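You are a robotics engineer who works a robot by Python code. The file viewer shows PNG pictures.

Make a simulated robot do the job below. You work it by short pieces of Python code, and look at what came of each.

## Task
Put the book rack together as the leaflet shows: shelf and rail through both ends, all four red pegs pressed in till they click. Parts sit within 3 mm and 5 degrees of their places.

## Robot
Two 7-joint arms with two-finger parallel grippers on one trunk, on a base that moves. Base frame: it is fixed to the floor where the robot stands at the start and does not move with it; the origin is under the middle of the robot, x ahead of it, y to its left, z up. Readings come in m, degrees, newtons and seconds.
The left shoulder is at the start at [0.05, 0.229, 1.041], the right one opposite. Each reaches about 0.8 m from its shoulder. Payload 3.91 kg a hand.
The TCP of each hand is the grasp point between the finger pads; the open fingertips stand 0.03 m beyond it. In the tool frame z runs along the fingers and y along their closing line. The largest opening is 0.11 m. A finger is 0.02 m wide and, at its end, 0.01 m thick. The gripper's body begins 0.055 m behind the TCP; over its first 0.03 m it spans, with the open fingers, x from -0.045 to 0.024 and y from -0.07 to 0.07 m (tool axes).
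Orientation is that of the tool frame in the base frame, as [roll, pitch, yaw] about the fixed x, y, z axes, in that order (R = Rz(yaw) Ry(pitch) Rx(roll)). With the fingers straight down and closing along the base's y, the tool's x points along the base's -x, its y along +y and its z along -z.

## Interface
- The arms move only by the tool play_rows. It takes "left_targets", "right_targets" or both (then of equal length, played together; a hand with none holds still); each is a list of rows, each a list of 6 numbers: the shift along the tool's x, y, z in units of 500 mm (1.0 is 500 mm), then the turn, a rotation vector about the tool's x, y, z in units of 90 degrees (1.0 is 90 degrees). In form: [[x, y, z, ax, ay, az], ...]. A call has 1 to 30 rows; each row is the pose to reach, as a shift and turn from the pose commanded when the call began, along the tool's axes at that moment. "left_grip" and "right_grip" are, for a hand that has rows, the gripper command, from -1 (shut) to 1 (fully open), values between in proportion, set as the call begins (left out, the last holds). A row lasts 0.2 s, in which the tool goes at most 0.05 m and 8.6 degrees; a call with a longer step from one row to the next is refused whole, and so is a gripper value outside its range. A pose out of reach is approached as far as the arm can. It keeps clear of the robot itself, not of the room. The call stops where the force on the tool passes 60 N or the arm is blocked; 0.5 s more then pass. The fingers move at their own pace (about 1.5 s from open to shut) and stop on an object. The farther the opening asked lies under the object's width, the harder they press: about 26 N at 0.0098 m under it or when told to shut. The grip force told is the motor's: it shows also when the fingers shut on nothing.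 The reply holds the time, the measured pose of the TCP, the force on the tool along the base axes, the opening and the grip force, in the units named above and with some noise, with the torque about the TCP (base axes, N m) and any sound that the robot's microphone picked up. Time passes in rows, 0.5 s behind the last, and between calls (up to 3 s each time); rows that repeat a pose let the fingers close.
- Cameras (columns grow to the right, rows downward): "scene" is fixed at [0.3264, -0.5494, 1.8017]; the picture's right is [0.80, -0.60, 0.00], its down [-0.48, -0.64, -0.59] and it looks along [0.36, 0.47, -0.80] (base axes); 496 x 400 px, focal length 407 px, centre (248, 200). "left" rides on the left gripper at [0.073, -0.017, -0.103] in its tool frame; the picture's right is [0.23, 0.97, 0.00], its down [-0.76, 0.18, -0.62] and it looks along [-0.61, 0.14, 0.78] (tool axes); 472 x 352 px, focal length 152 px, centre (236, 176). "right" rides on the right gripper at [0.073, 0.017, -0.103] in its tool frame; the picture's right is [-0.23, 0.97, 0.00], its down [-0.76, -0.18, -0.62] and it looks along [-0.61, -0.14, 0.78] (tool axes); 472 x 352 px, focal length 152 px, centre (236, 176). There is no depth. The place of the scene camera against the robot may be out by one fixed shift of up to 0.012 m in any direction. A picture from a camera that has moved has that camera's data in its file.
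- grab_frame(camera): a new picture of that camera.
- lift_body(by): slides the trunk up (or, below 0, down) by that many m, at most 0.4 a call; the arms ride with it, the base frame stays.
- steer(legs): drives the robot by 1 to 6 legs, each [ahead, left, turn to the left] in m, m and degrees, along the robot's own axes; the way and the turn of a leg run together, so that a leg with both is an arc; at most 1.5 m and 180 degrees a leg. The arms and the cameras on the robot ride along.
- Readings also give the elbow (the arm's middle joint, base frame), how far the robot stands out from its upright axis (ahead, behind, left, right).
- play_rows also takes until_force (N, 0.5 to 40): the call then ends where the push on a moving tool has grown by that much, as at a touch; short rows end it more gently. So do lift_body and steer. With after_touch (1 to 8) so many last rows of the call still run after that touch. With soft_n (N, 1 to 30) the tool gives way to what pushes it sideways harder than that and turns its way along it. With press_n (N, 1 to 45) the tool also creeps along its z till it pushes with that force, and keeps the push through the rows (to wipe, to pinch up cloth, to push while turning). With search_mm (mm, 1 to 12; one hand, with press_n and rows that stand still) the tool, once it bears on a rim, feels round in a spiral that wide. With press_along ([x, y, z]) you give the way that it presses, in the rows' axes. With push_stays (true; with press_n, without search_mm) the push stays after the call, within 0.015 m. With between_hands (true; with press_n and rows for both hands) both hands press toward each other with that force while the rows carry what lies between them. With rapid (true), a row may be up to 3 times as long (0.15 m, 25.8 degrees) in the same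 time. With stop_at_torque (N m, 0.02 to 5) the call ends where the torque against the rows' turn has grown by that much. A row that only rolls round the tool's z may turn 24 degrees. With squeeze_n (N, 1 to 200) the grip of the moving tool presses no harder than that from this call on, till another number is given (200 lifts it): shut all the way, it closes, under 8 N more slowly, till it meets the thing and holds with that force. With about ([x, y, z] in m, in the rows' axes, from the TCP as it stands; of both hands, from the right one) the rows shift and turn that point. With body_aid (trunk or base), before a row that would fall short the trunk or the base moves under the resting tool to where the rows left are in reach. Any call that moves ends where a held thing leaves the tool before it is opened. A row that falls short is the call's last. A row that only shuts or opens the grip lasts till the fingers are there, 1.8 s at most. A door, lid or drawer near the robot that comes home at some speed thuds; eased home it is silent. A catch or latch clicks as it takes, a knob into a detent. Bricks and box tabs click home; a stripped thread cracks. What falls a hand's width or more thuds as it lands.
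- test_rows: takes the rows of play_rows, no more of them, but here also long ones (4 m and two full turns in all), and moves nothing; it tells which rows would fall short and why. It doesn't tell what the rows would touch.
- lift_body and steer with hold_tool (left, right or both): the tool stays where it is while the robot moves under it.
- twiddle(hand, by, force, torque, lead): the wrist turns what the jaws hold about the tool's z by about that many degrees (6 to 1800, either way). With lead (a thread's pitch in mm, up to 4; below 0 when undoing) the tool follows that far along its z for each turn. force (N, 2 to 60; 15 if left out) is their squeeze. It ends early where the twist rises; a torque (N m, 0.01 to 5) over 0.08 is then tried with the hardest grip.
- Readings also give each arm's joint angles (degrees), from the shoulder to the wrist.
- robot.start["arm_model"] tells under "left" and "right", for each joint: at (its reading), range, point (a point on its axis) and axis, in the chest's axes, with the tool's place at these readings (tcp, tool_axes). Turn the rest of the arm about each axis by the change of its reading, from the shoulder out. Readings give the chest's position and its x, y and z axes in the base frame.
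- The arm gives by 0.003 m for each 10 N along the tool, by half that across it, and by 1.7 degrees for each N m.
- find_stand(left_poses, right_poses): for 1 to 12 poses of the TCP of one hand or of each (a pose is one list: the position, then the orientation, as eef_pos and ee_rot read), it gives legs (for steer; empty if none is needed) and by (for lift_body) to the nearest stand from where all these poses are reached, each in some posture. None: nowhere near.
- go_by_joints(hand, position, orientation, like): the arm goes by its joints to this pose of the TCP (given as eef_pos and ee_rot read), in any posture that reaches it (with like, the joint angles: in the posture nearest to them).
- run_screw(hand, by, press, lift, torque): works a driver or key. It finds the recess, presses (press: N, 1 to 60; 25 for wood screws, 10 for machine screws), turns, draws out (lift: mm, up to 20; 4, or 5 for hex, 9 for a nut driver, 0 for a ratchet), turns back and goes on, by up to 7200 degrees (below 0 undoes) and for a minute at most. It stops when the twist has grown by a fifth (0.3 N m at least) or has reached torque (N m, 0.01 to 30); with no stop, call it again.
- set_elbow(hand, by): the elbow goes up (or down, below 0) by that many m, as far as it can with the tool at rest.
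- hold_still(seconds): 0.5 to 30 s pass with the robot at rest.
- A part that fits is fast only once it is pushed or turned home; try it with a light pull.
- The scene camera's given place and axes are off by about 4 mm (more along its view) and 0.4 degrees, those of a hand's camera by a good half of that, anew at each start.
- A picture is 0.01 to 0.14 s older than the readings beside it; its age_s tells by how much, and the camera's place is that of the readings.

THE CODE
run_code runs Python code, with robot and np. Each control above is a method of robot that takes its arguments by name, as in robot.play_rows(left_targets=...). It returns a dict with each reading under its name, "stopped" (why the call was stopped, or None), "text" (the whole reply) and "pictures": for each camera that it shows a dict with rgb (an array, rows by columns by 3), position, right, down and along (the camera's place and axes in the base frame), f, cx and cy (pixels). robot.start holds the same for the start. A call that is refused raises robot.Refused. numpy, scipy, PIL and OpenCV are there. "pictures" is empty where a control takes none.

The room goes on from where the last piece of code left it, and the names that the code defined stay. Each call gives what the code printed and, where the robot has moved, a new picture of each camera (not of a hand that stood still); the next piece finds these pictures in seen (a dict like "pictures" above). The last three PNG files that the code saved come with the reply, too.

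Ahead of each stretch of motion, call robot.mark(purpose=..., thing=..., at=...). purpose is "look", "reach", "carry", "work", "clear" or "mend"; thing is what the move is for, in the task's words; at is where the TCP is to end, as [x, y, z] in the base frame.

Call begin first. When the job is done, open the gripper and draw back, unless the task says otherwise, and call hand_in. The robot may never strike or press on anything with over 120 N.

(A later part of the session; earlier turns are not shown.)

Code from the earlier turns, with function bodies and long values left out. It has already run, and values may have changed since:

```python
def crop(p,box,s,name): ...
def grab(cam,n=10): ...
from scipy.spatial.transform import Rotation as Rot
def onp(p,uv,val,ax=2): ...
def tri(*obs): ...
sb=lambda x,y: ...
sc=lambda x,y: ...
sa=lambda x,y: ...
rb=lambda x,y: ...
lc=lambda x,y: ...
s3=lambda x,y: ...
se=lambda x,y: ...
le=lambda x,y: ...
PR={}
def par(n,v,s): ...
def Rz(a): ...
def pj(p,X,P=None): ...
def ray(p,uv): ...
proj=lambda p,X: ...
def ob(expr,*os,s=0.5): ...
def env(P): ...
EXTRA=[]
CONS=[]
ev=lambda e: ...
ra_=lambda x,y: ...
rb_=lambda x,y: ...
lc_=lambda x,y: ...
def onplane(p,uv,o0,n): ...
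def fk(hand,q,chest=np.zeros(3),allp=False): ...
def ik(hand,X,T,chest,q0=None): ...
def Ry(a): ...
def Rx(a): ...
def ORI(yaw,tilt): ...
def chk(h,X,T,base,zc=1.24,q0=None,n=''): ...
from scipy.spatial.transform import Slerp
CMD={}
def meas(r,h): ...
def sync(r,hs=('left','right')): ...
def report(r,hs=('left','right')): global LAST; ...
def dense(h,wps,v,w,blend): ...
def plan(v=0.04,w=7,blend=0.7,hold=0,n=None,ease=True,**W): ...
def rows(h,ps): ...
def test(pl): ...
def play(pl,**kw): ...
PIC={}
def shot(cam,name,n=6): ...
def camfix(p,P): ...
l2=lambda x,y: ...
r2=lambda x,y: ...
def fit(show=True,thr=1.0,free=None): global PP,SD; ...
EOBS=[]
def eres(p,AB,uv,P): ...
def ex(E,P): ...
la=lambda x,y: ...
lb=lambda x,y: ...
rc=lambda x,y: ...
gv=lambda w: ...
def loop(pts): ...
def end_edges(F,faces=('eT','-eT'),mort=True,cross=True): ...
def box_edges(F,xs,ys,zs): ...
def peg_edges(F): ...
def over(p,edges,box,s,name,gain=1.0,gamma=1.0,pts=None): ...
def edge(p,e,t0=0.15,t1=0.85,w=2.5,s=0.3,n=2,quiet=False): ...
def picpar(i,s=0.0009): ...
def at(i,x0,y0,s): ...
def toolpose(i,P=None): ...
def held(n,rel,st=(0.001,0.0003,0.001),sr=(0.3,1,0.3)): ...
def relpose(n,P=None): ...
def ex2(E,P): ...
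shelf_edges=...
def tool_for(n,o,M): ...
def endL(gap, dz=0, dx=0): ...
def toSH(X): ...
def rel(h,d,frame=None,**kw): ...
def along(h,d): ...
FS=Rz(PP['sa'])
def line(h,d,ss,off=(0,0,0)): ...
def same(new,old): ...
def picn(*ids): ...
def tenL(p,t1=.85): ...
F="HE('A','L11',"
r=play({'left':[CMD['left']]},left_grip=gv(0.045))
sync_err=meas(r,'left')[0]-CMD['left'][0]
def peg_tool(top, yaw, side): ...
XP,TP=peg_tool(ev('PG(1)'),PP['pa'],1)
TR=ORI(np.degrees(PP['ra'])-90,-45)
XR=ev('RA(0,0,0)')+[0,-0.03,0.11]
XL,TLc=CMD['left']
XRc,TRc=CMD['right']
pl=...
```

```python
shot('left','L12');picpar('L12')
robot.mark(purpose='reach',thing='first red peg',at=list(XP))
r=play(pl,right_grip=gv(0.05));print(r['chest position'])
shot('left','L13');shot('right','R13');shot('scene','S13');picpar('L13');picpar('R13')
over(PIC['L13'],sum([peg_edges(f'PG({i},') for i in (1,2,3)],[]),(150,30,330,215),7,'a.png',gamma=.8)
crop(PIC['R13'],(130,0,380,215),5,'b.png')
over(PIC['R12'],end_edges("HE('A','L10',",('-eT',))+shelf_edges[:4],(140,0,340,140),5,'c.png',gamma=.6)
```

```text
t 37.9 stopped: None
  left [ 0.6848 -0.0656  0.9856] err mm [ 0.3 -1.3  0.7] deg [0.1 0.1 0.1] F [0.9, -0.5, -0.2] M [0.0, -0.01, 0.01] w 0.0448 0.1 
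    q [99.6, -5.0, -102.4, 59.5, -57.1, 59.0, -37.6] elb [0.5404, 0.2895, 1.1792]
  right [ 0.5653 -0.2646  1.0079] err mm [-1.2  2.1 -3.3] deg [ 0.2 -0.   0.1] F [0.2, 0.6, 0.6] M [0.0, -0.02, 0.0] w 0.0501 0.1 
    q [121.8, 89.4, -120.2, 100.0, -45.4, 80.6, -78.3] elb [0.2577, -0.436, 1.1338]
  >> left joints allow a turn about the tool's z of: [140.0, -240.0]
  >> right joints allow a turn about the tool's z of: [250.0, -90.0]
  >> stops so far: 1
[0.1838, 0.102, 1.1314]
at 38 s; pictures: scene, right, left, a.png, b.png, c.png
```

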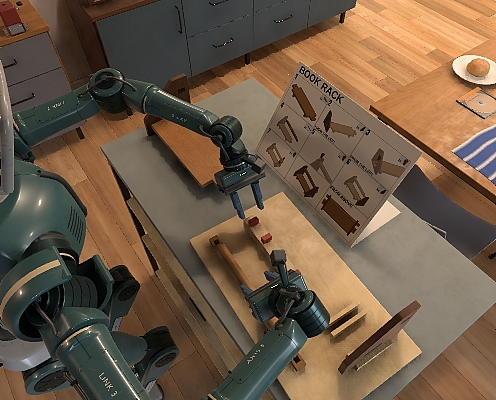

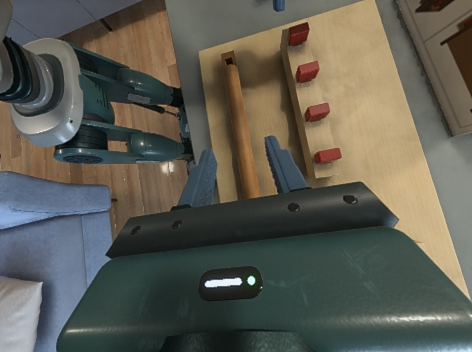

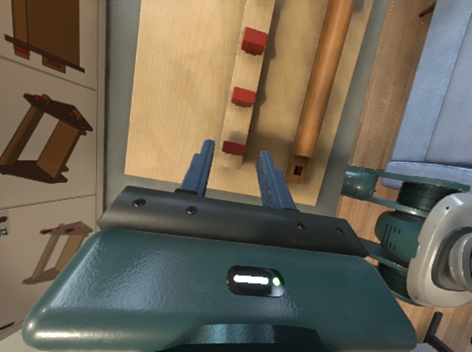

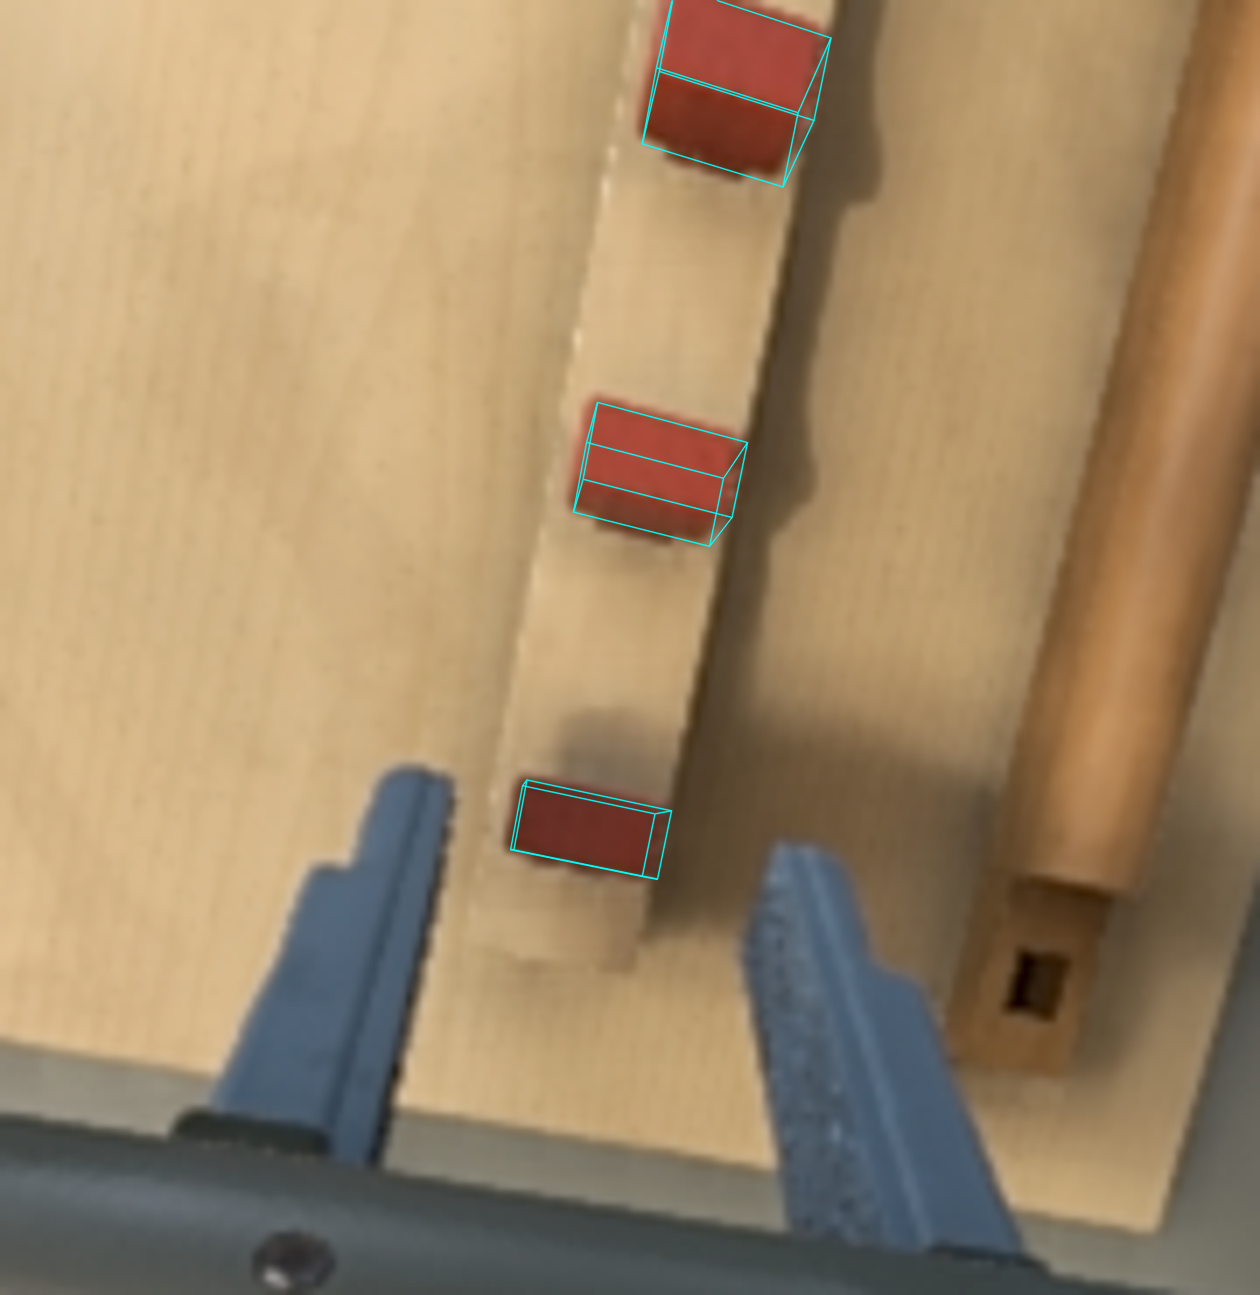

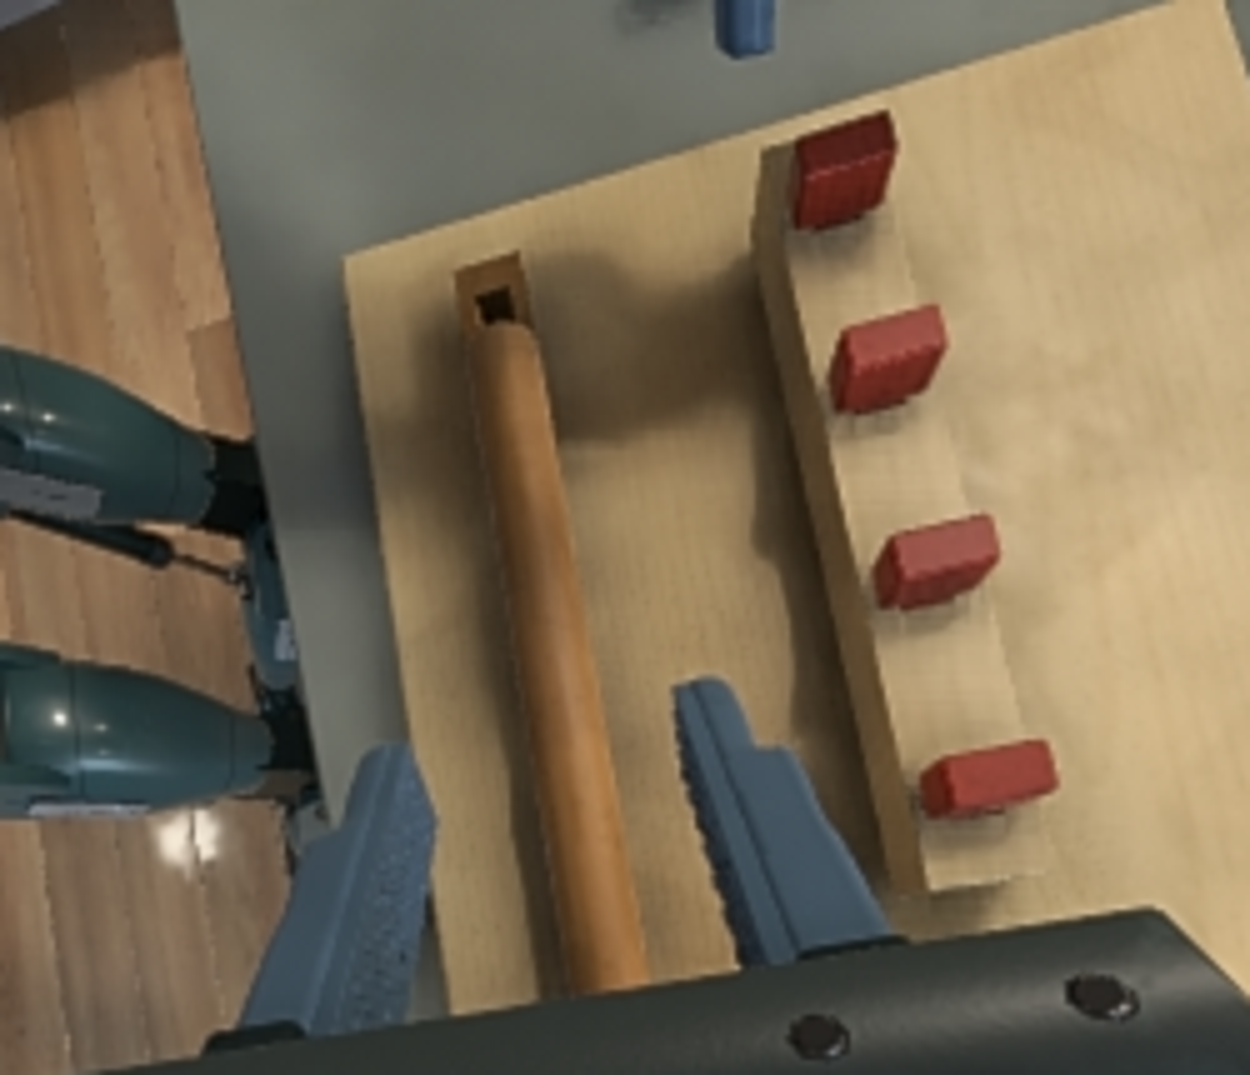

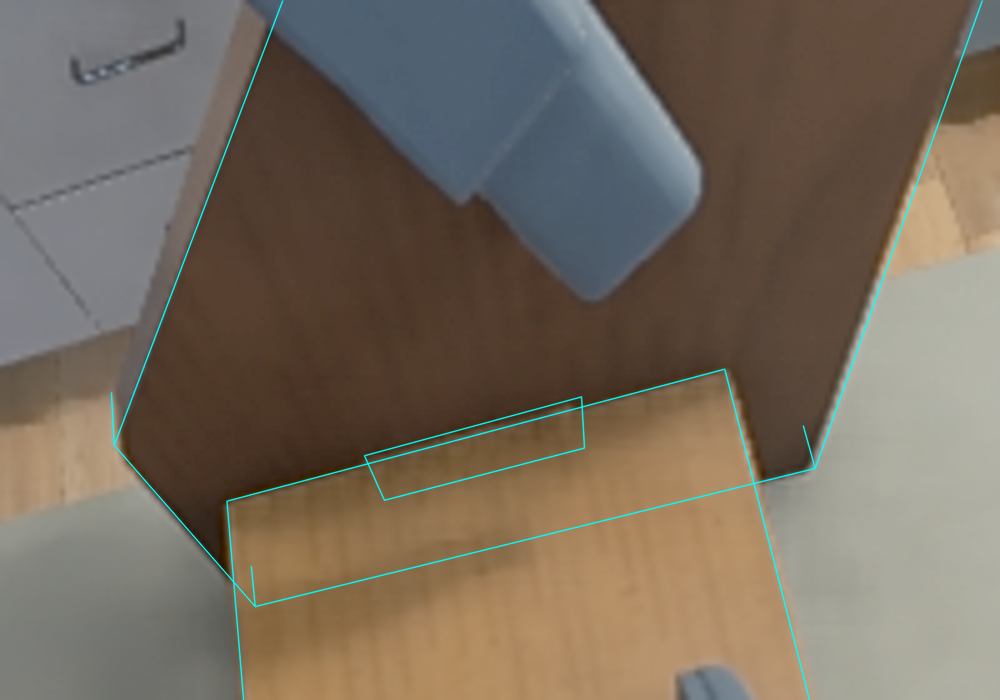

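```python
par('rR',0.012,0.003);par('rr',0,0.05);par('rp',0,0.003)
def ex3(E,P):
    Rm=Rz(P['ra'])@Rx(P['rp'])@Ry(P['rr']);o=np.array([P['rx'],P['ry'],P['zt']+P['mt']+P['rh']])
    E['RA']=lambda x,y,z=0:o+Rm@np.array([x,y,z])
    def CY(i,A,B,sd):
        c=camfix(PIC[i],P)[0];u=(B-A)/np.linalg.norm(B-A);v=(c-A)-u*((c-A)@u);d=np.linalg.norm(v);v/=d;w=np.cross(u,v);k=P['rR']/d
        of=P['rR']*(k*v+sd*np.sqrt(1-k*k)*w);return A+of,B+of
    E['CY']=CY
EXTRA.append(ex3);PP.update(rR=.012,rr=0,rp=0)
a=at('L13',150,30,7);b=at('R13',130,0,5)
ob('RA(0,sL+hO)',a(1037,986),b(495,306));ob('V(c2x,c2y,zt+mt)',a(1160,1233),b(343,258));ob('RA(-rW,sL+tL)',b(453,271),a(1066,1078));ob('RA(rW,sL+tL)',b(520,251));ob('V(c4x,c4y,zt+mt)',(PIC['L13'],(124.5,175)),s=1)
fit(show=False,thr=1.5)
for it in range(2):
    p=PIC['L13']
    for i in (1,2,3):
        E=peg_edges(f'PG({i},')
        for k in ([0,1,2,3] if i==1 else [0,1,2,3,6]): edge(p,E[k],w=1.8,quiet=True,**(dict(t0=.02,t1=.25) if k==6 else {}))
    p=PIC['R13']
    for i in (1,2,3,4):
        E=peg_edges(f'PG({i},')
        for k in [1,2,7]+([0,9,11] if i<3 else []): edge(p,E[k],w=1.8,quiet=True)
    for i,t0 in (('L13',.42),('R13',.27)):
        for sd in (1,-1): edge(PIC[i],f"CY('{i}',RA(0,-sL,-rT/2),RA(0,sL,-rT/2),{sd})",t0,.97,n=4,quiet=it==0)
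    fit(show=it==1,thr=1.5)
rail_edges=lambda F:box_edges(F,('-rW','rW'),('sL','sL+tL'),('0','-rT'))+box_edges(F,('-rW','rW'),('-sL','-sL-tL'),('0','-rT'))+box_edges(F,('-hW','hW'),('-sL-hO-hW','-sL-hO+hW'),('0',))+box_edges(F,('-hW','hW'),('sL+hO-hW','sL+hO+hW'),('0',))
cyl=lambda i,F:[f"CY('{i}',{F}0,-sL,-rT/2),{F}0,sL,-rT/2),{sd})" for sd in (1,-1)]
over(PIC['L13'],rail_edges('RA(')+cyl('L13','RA(')+peg_edges('PG(1,'),(215,125,325,195),12,'a.png',gamma=.7)
over(PIC['R13'],rail_edges('RA(')+cyl('R13','RA(')+peg_edges('PG(1,')+peg_edges('PG(2,'),(210,15,330,95),11,'b.png',gamma=.7)
over(PIC['R3'],rail_edges('RA(')+cyl('R3','RA('),(195,80,230,120),25,'c.png',gamma=.7)
print('holder corner',tri(b(928,893),at('L3',330,30,10)(353,286)),tri(b(1048,872),at('L3',330,30,10)(103,537)))
```

```text
rms 0.3315180184259716 0.20579824232711613
  eres L13 (PG(2,-pL,pW,0),PG(2,-pL,-pW,0)) [1.1]
  eres L13 (PG(3,-pL,pW,0),PG(3,-pL,-pW,0)) [-0.5  1.4]
  eres R13 CY('R13',RA(0,-sL,-rT/2),RA(0,sL,-rT/2),1) [ 0.  -0.1 -1.3 -0.2]
rms 0.3408892392321762 0.2512488972955509
L13 CY('L13',RA(0,-sL,-rT/2),RA(0,sL,-rT/2),1) [(0.2, 35), (0.2, 41), (0.1, 43), (0.2, 29)]
L13 CY('L13',RA(0,-sL,-rT/2),RA(0,sL,-rT/2),-1) [(-0.5, 16), 'x', (0.0, 14), 'x']
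R13 CY('R13',RA(0,-sL,-rT/2),RA(0,sL,-rT/2),1) [(0.0, 15), (-0.1, 21), (-1.3, 10), (-0.2, 36)]
R13 CY('R13',RA(0,-sL,-rT/2),RA(0,sL,-rT/2),-1) [(-0.2, 14), 'x', 'x', (0.8, 10)]
St0=0.0006±0.0032; Sr0=0.0059±0.0025; St1=-0.0005±0.0027; Sr1=-0.0089±0.0029; St2=-0.0009±0.0022; Sr2=0.0010±0.0021; Sk=-0.0004±0.0020; Sf=0.0002±0.0019; Lt0=-0.0008±0.0003; Lr0=-0.0002±0.0018; Lt1=-0.0010±0.0005; Lr1=0.0022±0.0012; Lt2=-0.0050±0.0007; Lr2=0.0024±0.0011; Lk=-0.0014±0.0009; Lf=0.0020±0.0018; Rt0=-0.0047±0.0004; Rr0=-0.0049±0.0018; Rt1=0.0008±0.0005; Rr1=-0.0002±0.0017; Rt2=-0.0011±0.0008; Rr2=-0.0019±0.0012; Rk=0.0002±0.0011; Rf=-0.0003±0.0017; zt=0.8835±0.0019; mt=0.0049±0.0018; sx=0.7051±0.0005; sy=0.2484±0.0004; sa=-0.0194±0.0012; sh=0.0413±0.0018; sL=0.1502±0.0002; sW=0.0590±0.0002; tW=0.0248±0.0001; tL=0.0406±0.0002; hO=0.0219±0.0001; sT=0.0121±0.0004; rx=0.5664±0.0005; ry=-0.2368±0.0005; ra=-0.0790±0.0017; rh=0.0136±0.0008; rW=0.0115±0.0004; rT=0.0171±0.0019; px=0.6769±0.0005; py=-0.1749±0.0004; pa=-0.0764±0.0017; pd=0.0600±0.0001; ph=0.0459±0.0006; pL=0.0125±0.0001; pW=0.0063±0.0001; e1x=0.6996±0.0006; e1y=-0.4078±0.0005; e2x=0.6932±0.0006; e2y=-0.4876±0.0005; ea=-0.0774±0.0020; eW=0.0806±0.0002; eT=0.0068±0.0001; eH=0.1640±0.0006; eH0=0.0651±0.0005; eX=0.0325±0.0004; m1z=0.0369±0.0004; m1w=0.0254±0.0002; m1h=0.0078±0.0002; m2x=0.0562±0.0005; m2z=0.1188±0.0006; m2w=0.0123±0.0004; m2h=0.0073±0.0003; c1x=0.4896±0.0012; c1y=0.4537±0.0025; c2x=0.5306±0.0007; c2y=-0.0098±0.0008; c3x=0.4903±0.0009; c3y=-0.5362±0.0011; c4x=0.8271±0.0009; c4y=-0.0321±0.0008; c5x=0.7859±0.0012; c5y=-0.5595±0.0010; fw=0.0096±0.0002; fz=0.0299±0.0006; fy=0.0558±0.0003; m1x=-0.0057±0.0004; pH=0.0165±0.0004; At0=-0.0016±0.0006; Ar0=-0.0011±0.0024; At1=0.0000±0.0002; Ar1=-0.0043±0.0044; At2=-0.0011±0.0007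; Ar2=0.0023±0.0032; hW=0.0069±0.0001; tW1=0.0247±0.0002; tZ=0.0006±0.0002; tZ0=0.0005±0.0002; rR=0.0130±0.0002; rr=0.0239±0.0309; rp=-0.0003±0.0024
  eres L13 (PG(3,-pL,pW,0),PG(3,-pL,-pW,0)) [-0.6  1.2]
  eres R13 CY('R13',RA(0,-sL,-rT/2),RA(0,sL,-rT/2),1) [ 0.  -0.1 -1.3 -0.2]
rms 0.34048884318681816 0.25272829071535896
holder corner (array([ 0.6513, -0.2895,  0.9185]), [array([-0., -0.]), array([-0.,  0.])]) (array([ 0.682 , -0.2917,  0.9182]), [array([0.6, 0. ]), array([ 0.5, -0.6])])
at 38 s; pictures: a.png, b.png, c.png
```

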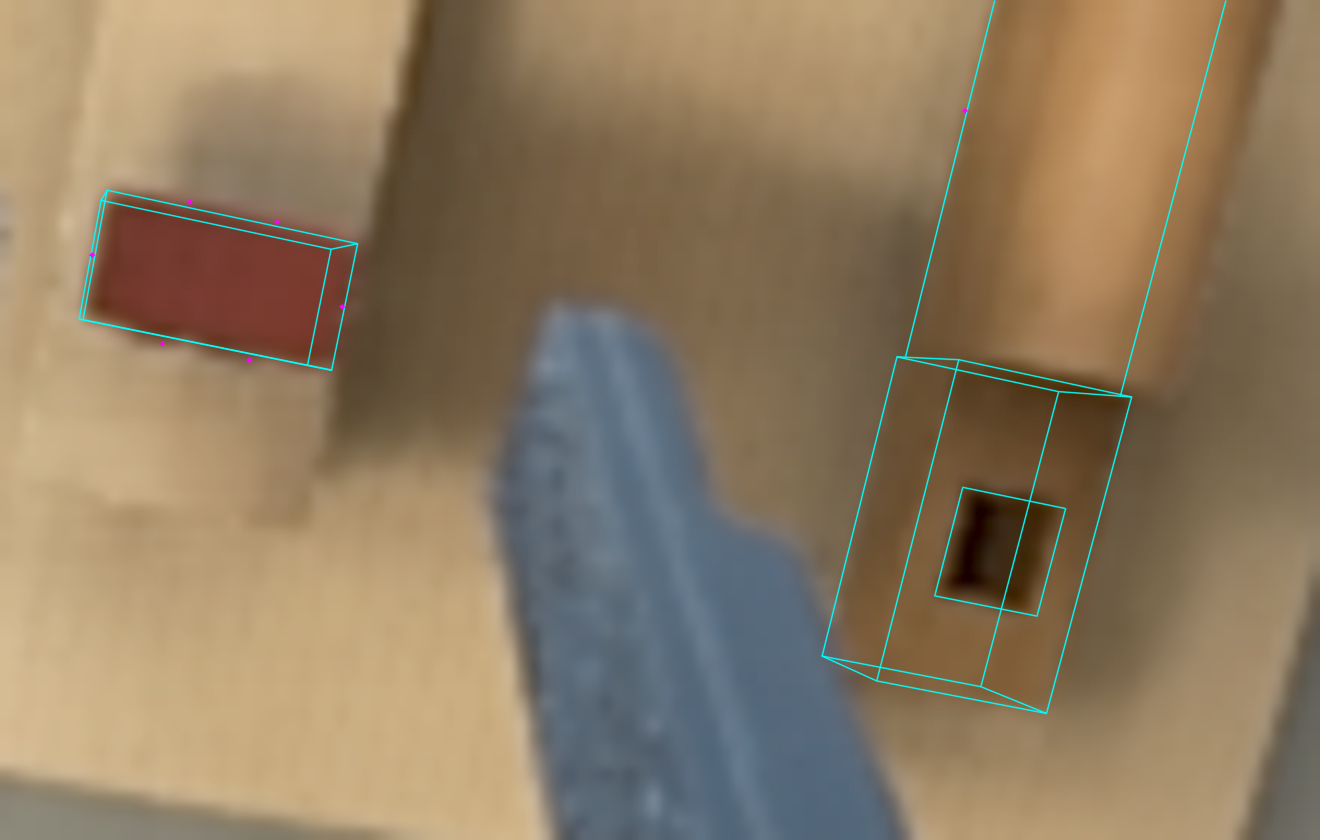

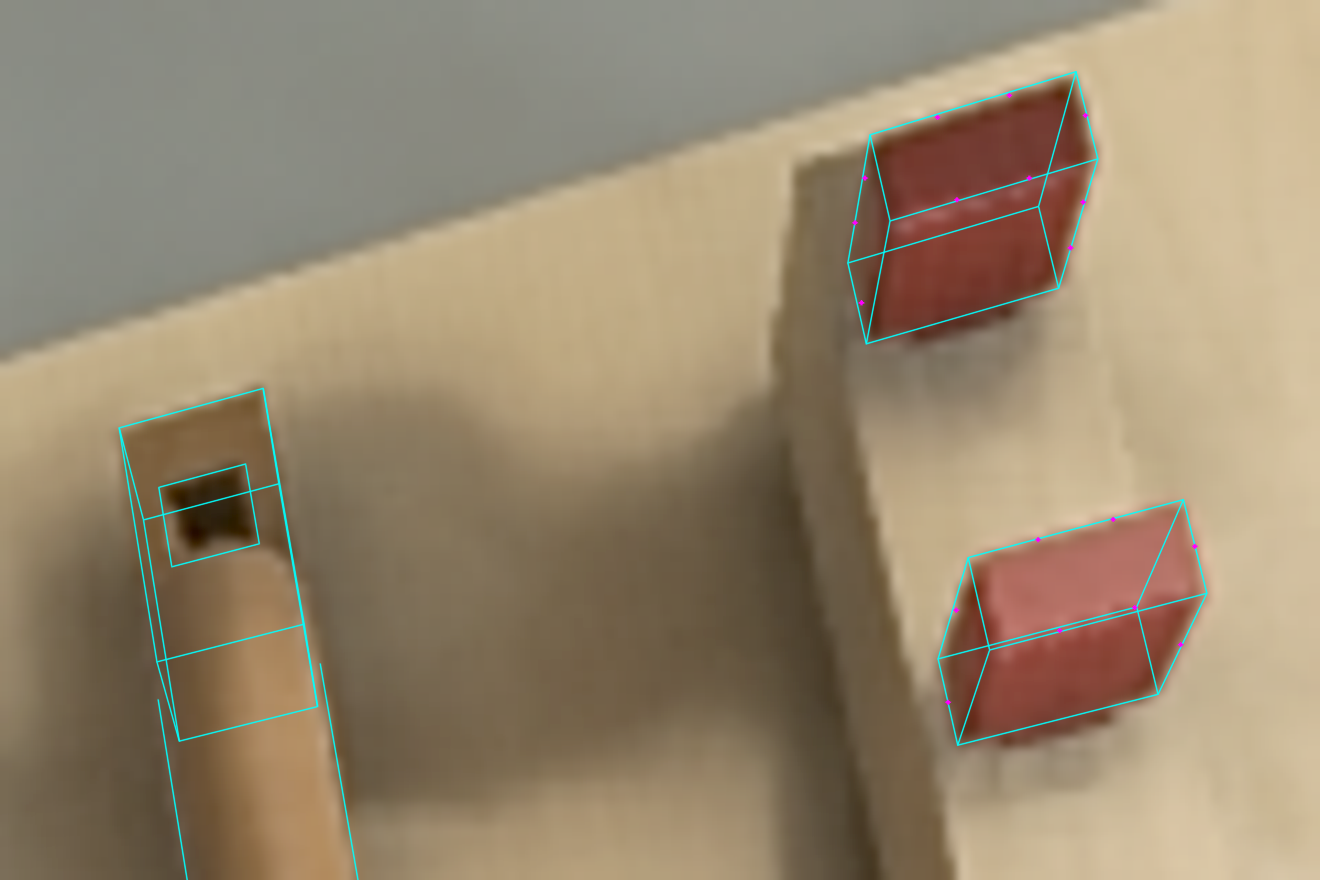

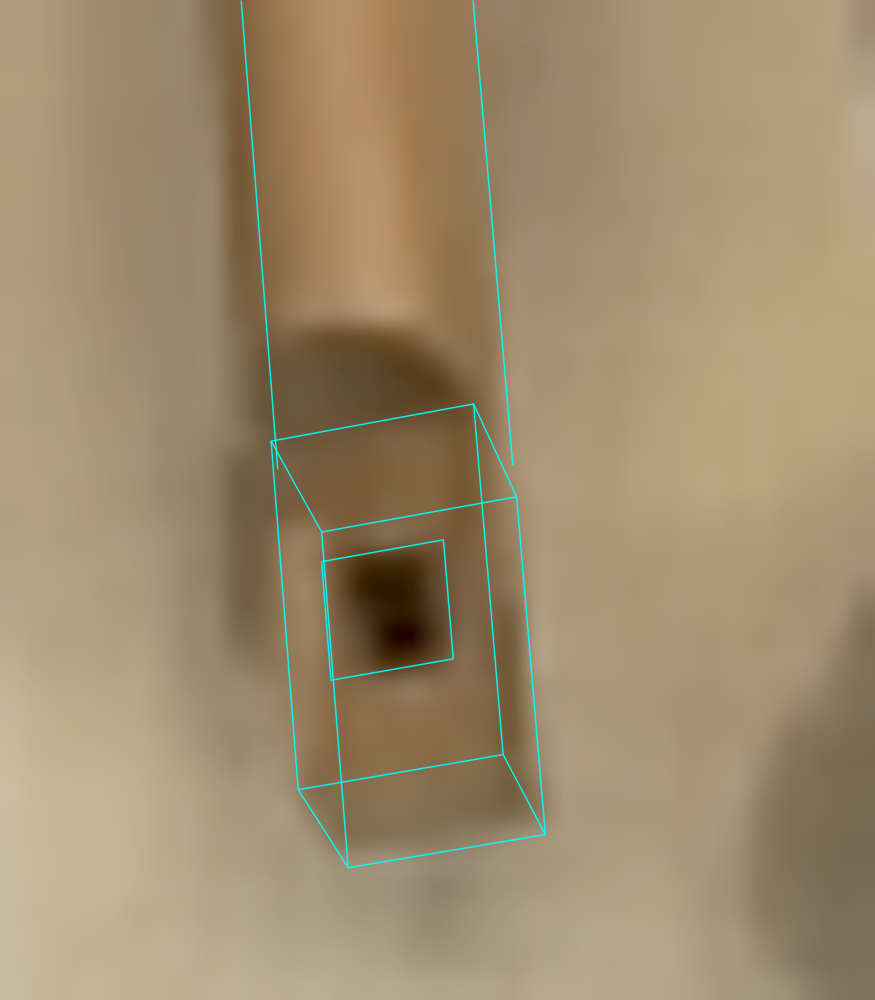

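```python
EOBS[:]=[o for o in EOBS if not o[0].startswith('CY') and not(o[2] is PIC['L13'] and o[0].startswith('(PG(3,-pL,pW,0)'))]
def resync(i):
    h='left' if i[0]=='L' else 'right';X,T=toolpose(i);print('resync',h,((X-CMD[h][0])*1000).round(1),np.degrees(Rot.from_matrix(T@CMD[h][1].T).as_rotvec()).round(2))
    CMD[h]=(X,Slerp([0,1],Rot.from_matrix([CMD[h][1],T]))(0.6).as_matrix())
def peg_tool(top,yaw,side):
    T=ORI(np.degrees(yaw)+90*side,-30);return top+Rz(yaw)@np.array([0,0.0182*side,0.0168]),T
resync('L13');resync('R13')
XP,TP=peg_tool(ev('PG(1)'),PP['pa'],1)
r=play(plan(left=[(XP,TP)],v=0.015),left_grip=gv(0.036))
shot('left','L14');shot('right','R14');picpar('L14');same('R14','R13')
r=play({'left':[CMD['left']]},left_grip=-1)
shot('left','L15');shot('right','R15');picpar('L15');same('R15','R13')
over(PIC['L14'],peg_edges('PG(1,'),(200,125,290,195),10,'a.png',gamma=.7)
over(PIC['L15'],peg_edges('PG(1,'),(200,125,290,195),10,'b.png',gamma=.7)
over(PIC['R15'],peg_edges('PG(1,'),(270,0,330,60),14,'c.png',gamma=.7)
```

```text
resync left [-0.5 -1.4 -0.4] [0.11 0.1  0.09]
resync right [-1.1  1.6 -3.4] [ 0.2  -0.04  0.21]
t 39.2 stopped: None
  left [ 0.6847 -0.0671  0.9505] err mm [-0.5 -0.1 -0.6] deg [0.1 0.1 0.1] F [0.1, 0.1, 0.3] M [-0.02, -0.01, -0.04] w 0.0358 0.1 
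    q [97.0, -5.9, -105.2, 58.9, -57.1, 55.6, -38.9] elb [0.5378, 0.2794, 1.1658]
  >> left joints allow a turn about the tool's z of: [130.0, -240.0]
  >> stops so far: 1
t 40.3 stopped: None
  left [ 0.6848 -0.0671  0.9504] err mm [-0.4 -0.1 -0.7] deg [ 0.1 -0.   0.2] F [0.4, 0.5, -0.8] M [-0.03, -0.04, 0.0] w 0.0247 26.3 
    q [97.0, -5.9, -105.2, 59.0, -57.1, 55.6, -38.9] elb [0.5378, 0.2794, 1.1658]
  >> left joints allow a turn about the tool's z of: [130.0, -240.0]
  >> stops so far: 1
at 40 s; pictures: scene, left, a.png, b.png, c.png
```

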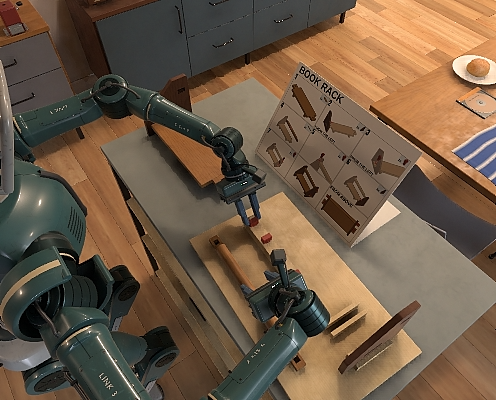

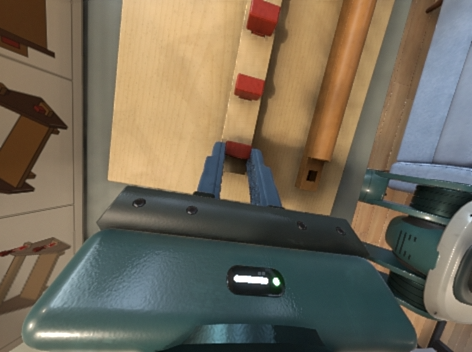

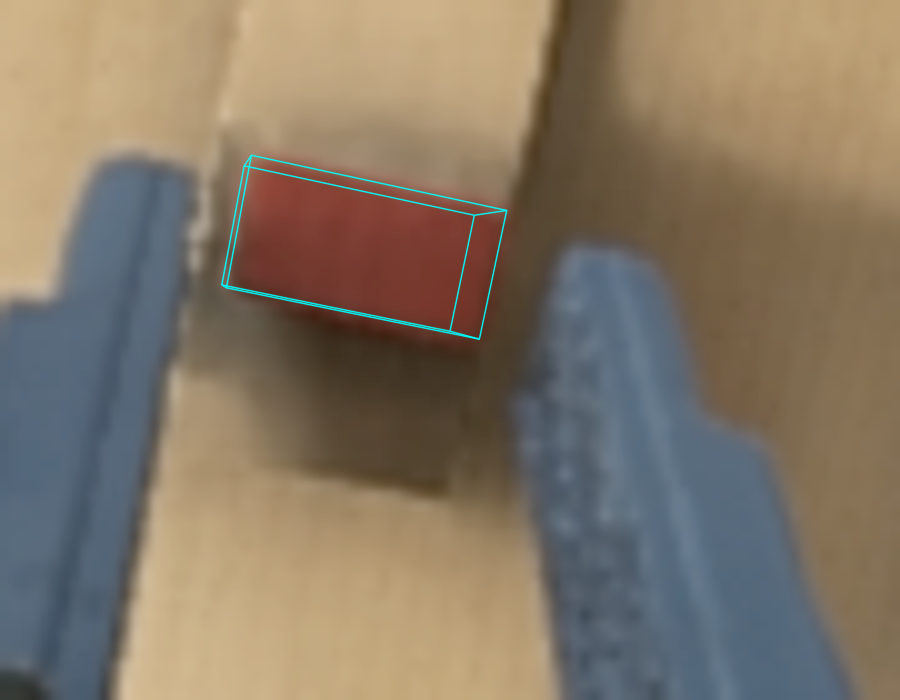

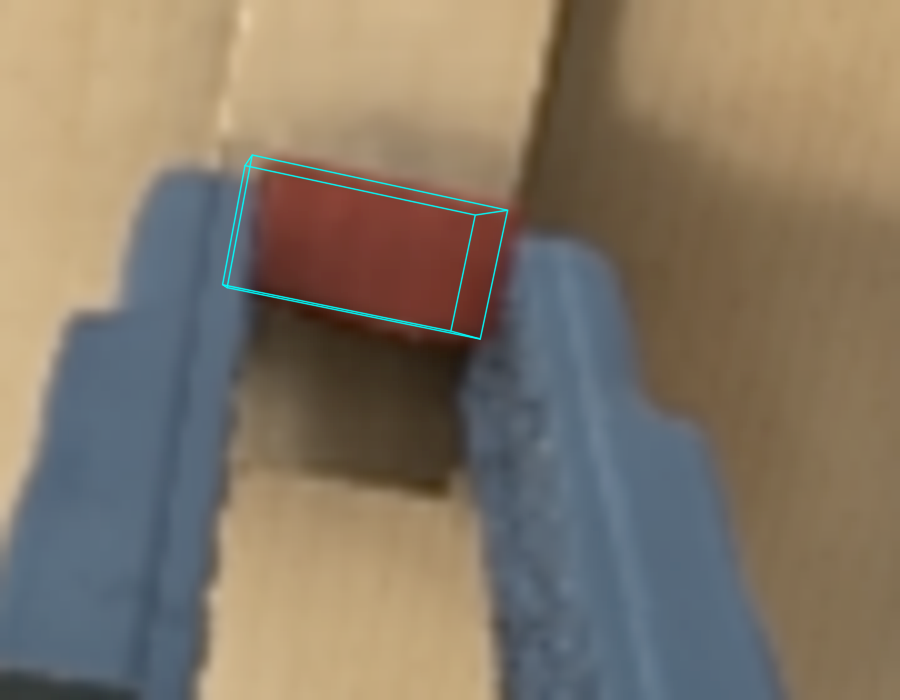

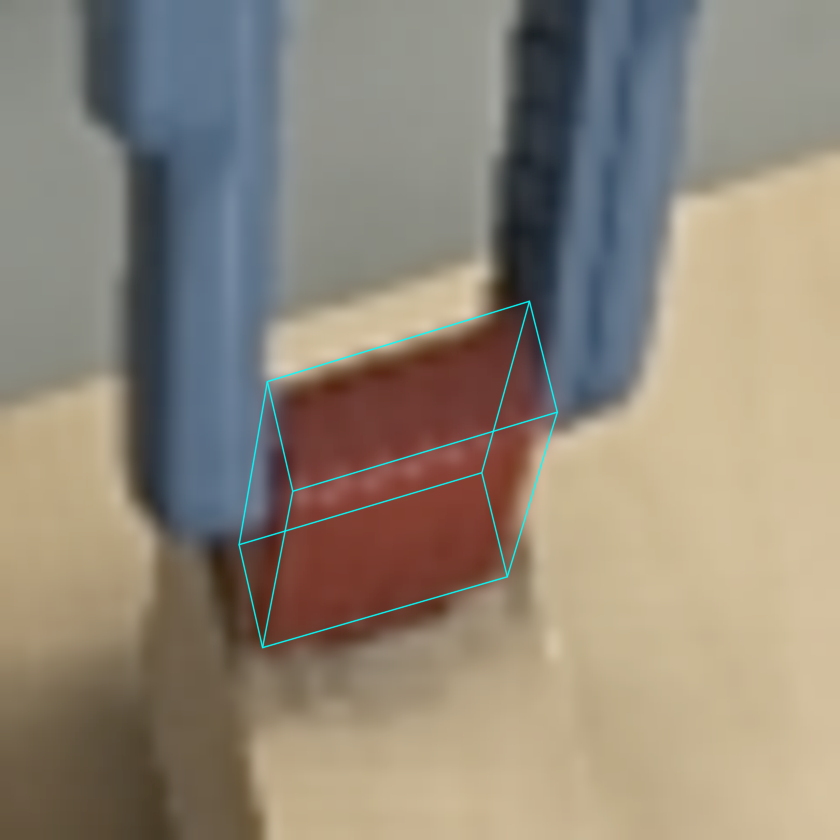

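```python
robot.mark(purpose='carry',thing='first red peg',at=list(peg_tool(ev('SH(0,sL+hO,0.0165)'),PP['sa'],1)[0]))
r=play(rel('left',[0.0005,0,0.037],v=0.015))
shot('left','L16');shot('right','R16');shot('scene','S16');picpar('L16');same('R16','R13')
crop(PIC['L16'],(200,125,290,195),10,'a.png')
over(PIC['R16'],[],(270,0,340,60),14,'b.png',gamma=.7)
over(PIC['S16'],[],(230,190,280,240),16,'c.png',gamma=.7)
```

```text
t 41.6 stopped: None
  left [ 0.6861 -0.0673  0.9887] err mm [ 0.4 -0.3  0.6] deg [0.1 0.1 0.1] F [-0.1, 1.4, 0.0] M [0.01, -0.01, -0.03] w 0.0247 26.1 
    q [100.3, -5.7, -102.9, 58.6, -55.8, 59.1, -38.1] elb [0.5369, 0.2794, 1.179]
  >> left joints allow a turn about the tool's z of: [140.0, -240.0]
  >> stops so far: 1
at 42 s; pictures: scene, left, a.png, b.png, c.png
```

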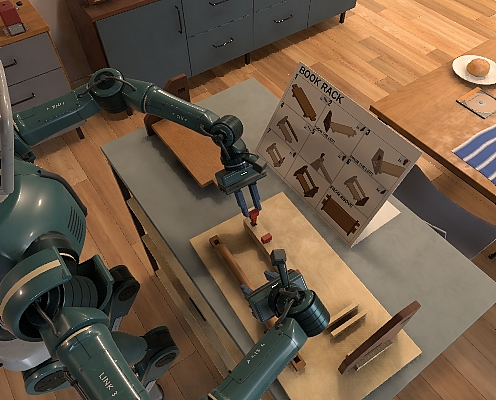

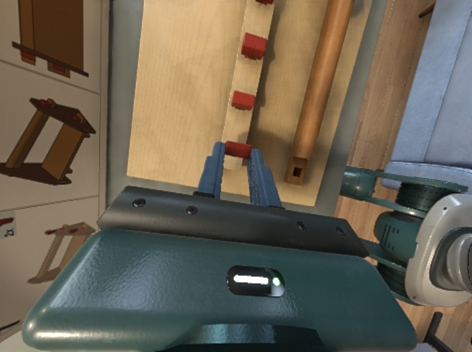

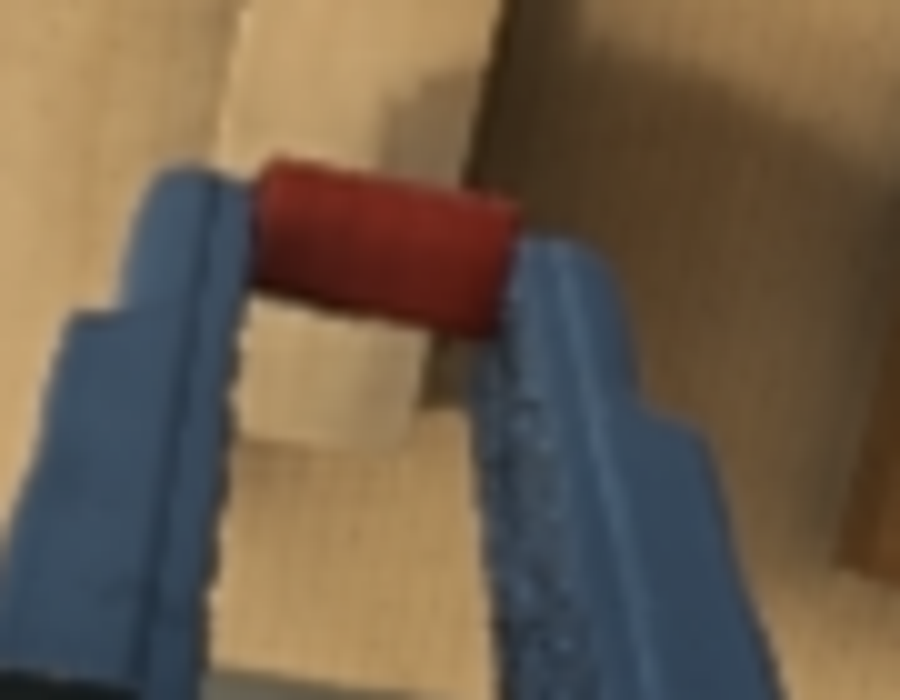

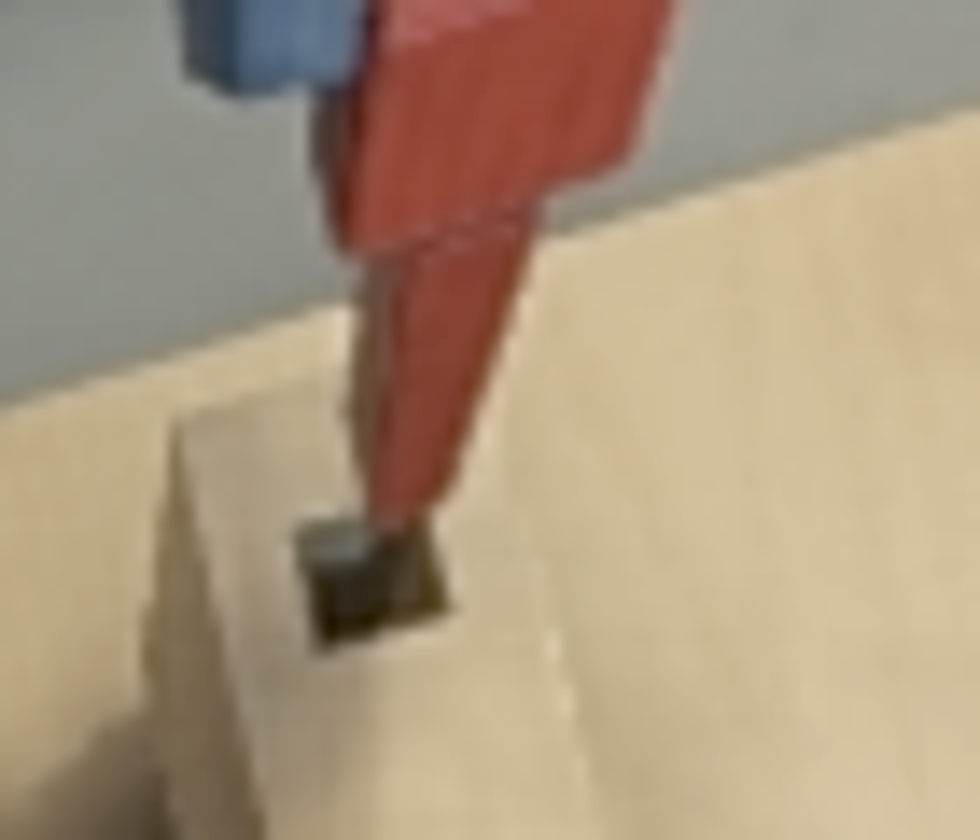

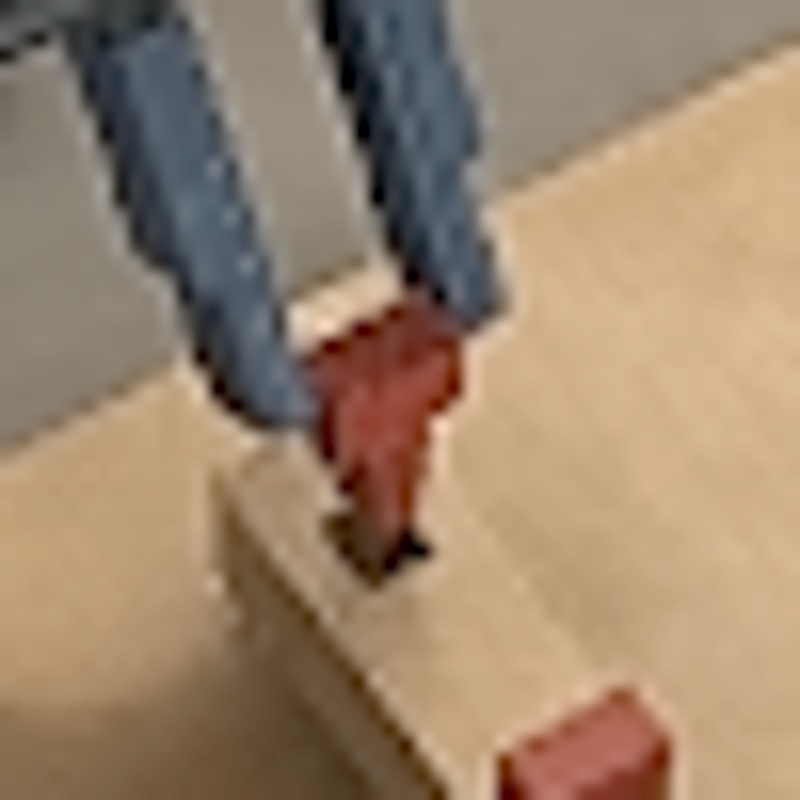

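```python
def peg_held(n,i,side):
    T=ORI(90*side,-30);held(n,(T.T@-np.array([0,0.0182*side,0.0163]),T.T),st=(.001,.001,.001),sr=(.3,1,.3))
    for k in range(3): PP[f'{n}t{k}']=0;PP[f'{n}r{k}']=0
    for it in range(2):
        E=peg_edges(f"HE('{n}','{i}',")
        for k in range(4): edge(PIC[i],E[k],w=2.2,quiet=it==0)
        fit(show=False,thr=3,free=[f'{n}{a}{k}' for a in 'tr' for k in range(3)])
    print(n,'head top from TCP (peg axes, mm)',(T@relpose(n)[0]*1000).round(1))
for k in PR:
    if k not in PP: PP[k]=PR[k][0]
peg_held('B','L16',1)
o=ev("HE('B','L16')");b=at('R16',270,0,14);Rp=Rz(PP['pa'])
for q in [(395,243),(543,200),(350,262),(632,158),(375,530),(440,512)]: print(q,((onplane(*b(*q),o-Rp[:,1]*(0.0063 if q[1]<400 else 0.004),Rp[:,1])-o)@Rp*1000).round(1))
X,T=tool_for('B',ev('SH(0,sL+hO+0.012,0.0465+0.012)'),FS);X0,T0=CMD['left']
pl=plan(left=[(X0+[0,0.03,0.045],T0),([0.675,0.28,1.095],T),([0.68,0.455,1.09],T),(X+[-0.005,0.008,0.03],T),(X,T)],blend=0.45)
for a,_ in pl['left']: print(a)
t=test(pl)
```

```text
rms 0.34048884318681816 0.22625030335220628
L16 (HE('B','L16',-pL,-pW,0),HE('B','L16',pL,-pW,0)) [(0.2, 22), (0.4, 78)]
L16 (HE('B','L16',pL,-pW,0),HE('B','L16',pL,pW,0)) [(0.4, 41), (0.0, 42)]
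L16 (HE('B','L16',pL,pW,0),HE('B','L16',-pL,pW,0)) [(0.5, 116), (0.3, 69)]
L16 (HE('B','L16',-pL,pW,0),HE('B','L16',-pL,-pW,0)) [(0.3, 45), (0.3, 44)]
rms 0.34048884318681816 0.22621728623563822
B head top from TCP (peg axes, mm) [ -0.6 -17.7 -14. ]
(395, 243) [ -7.8  -6.3 -20.3]
(543, 200) [  5.   -6.3 -20.6]
(350, 262) [-11.6  -6.3 -20.7]
(632, 158) [ 12.1  -6.3 -19.4]
(375, 530) [ -2.4  -4.  -49.7]
(440, 512) [  4.1  -4.  -49.9]
[ 0.6857 -0.0551  1.0057]
[ 0.6853 -0.0292  1.0313]
[0.6842 0.0069 1.0417]
[0.6829 0.0449 1.0491]
[0.6817 0.0829 1.0565]
[0.6804 0.1209 1.0639]
[0.6791 0.1589 1.0714]
[0.6778 0.1969 1.0788]
[0.6765 0.235  1.0862]
[0.6755 0.2731 1.0927]
[0.6759 0.3116 1.094 ]
[0.677  0.3503 1.093 ]
[0.6781 0.389  1.0919]
[0.6794 0.4273 1.0903]
[0.6851 0.4528 1.0768]
[0.698  0.4567 1.0432]
[0.7067 0.4534 1.0122]
[0.7095 0.45   0.9975]
rows [18] every row is in reach
at 42 s; pictures: scene
```

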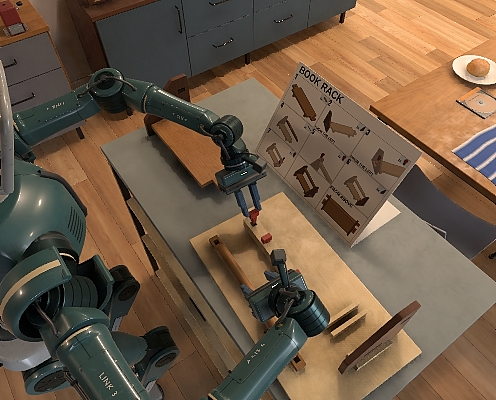

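```python
def ex4(E,P):
    E['PZ']=lambda n,side:(ORI(90*side,-30)@relpose(n,P)[0])[2]
EXTRA.append(ex4)
CONS.append((compile("PZ('B',1)+0.0165",'c','eval'),0.0001))
fit(show=False,thr=3,free=[f'B{a}{k}' for a in 'tr' for k in range(3)]);print(ORI(90,-30)@relpose('B')[0])
r=play(pl)
shot('left','L17');shot('scene','S17');picpar('L17')
for n,v,s in [('a1x',0,.001),('a1y',0,.001),('a1z',0,.001),('a1r',0,.02),('a1w',0,.01)]: par(n,v,s);PP[n]=v
def ex5(E,P):
    o=E['SH'](-P['m1x']+P['a1x'],P['sL']+0.007+P['a1y'],-0.006+P['a1z']);M=Rz(P['sa']+P['a1w'])@Rx(P['a1r'])
    E['EL']=lambda x,y,z:o+M@np.array([x,y,z-P['m1z']])
EXTRA.append(ex5)
over(PIC['L17'],end_edges('EL(',mort=False)+shelf_edges+peg_edges("HE('B','L17',"),(100,50,330,200),6,'a.png',gamma=.7)
over(PIC['L17'],[],(190,100,290,190),12,'b.png',gamma=.7)
```

```text
rms 0.34048884318681816 0.234611530694343
[-0.0008 -0.0178 -0.0165]
t 45.6 stopped: None
  left [0.71   0.449  0.9954] err mm [ 0.5 -1.  -2.1] deg [-0. -0. -0.] F [-0.7, 0.3, 0.3] M [0.01, 0.02, -0.02] w 0.0247 26.0 
    q [101.3, 57.4, -102.4, 69.5, -54.1, 84.5, -81.4] elb [0.414, 0.584, 1.1616]
  >> left joints allow a turn about the tool's z of: [90.0, -260.0]
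  >> stops so far: 1
at 46 s; pictures: scene, left, a.png, b.png
```

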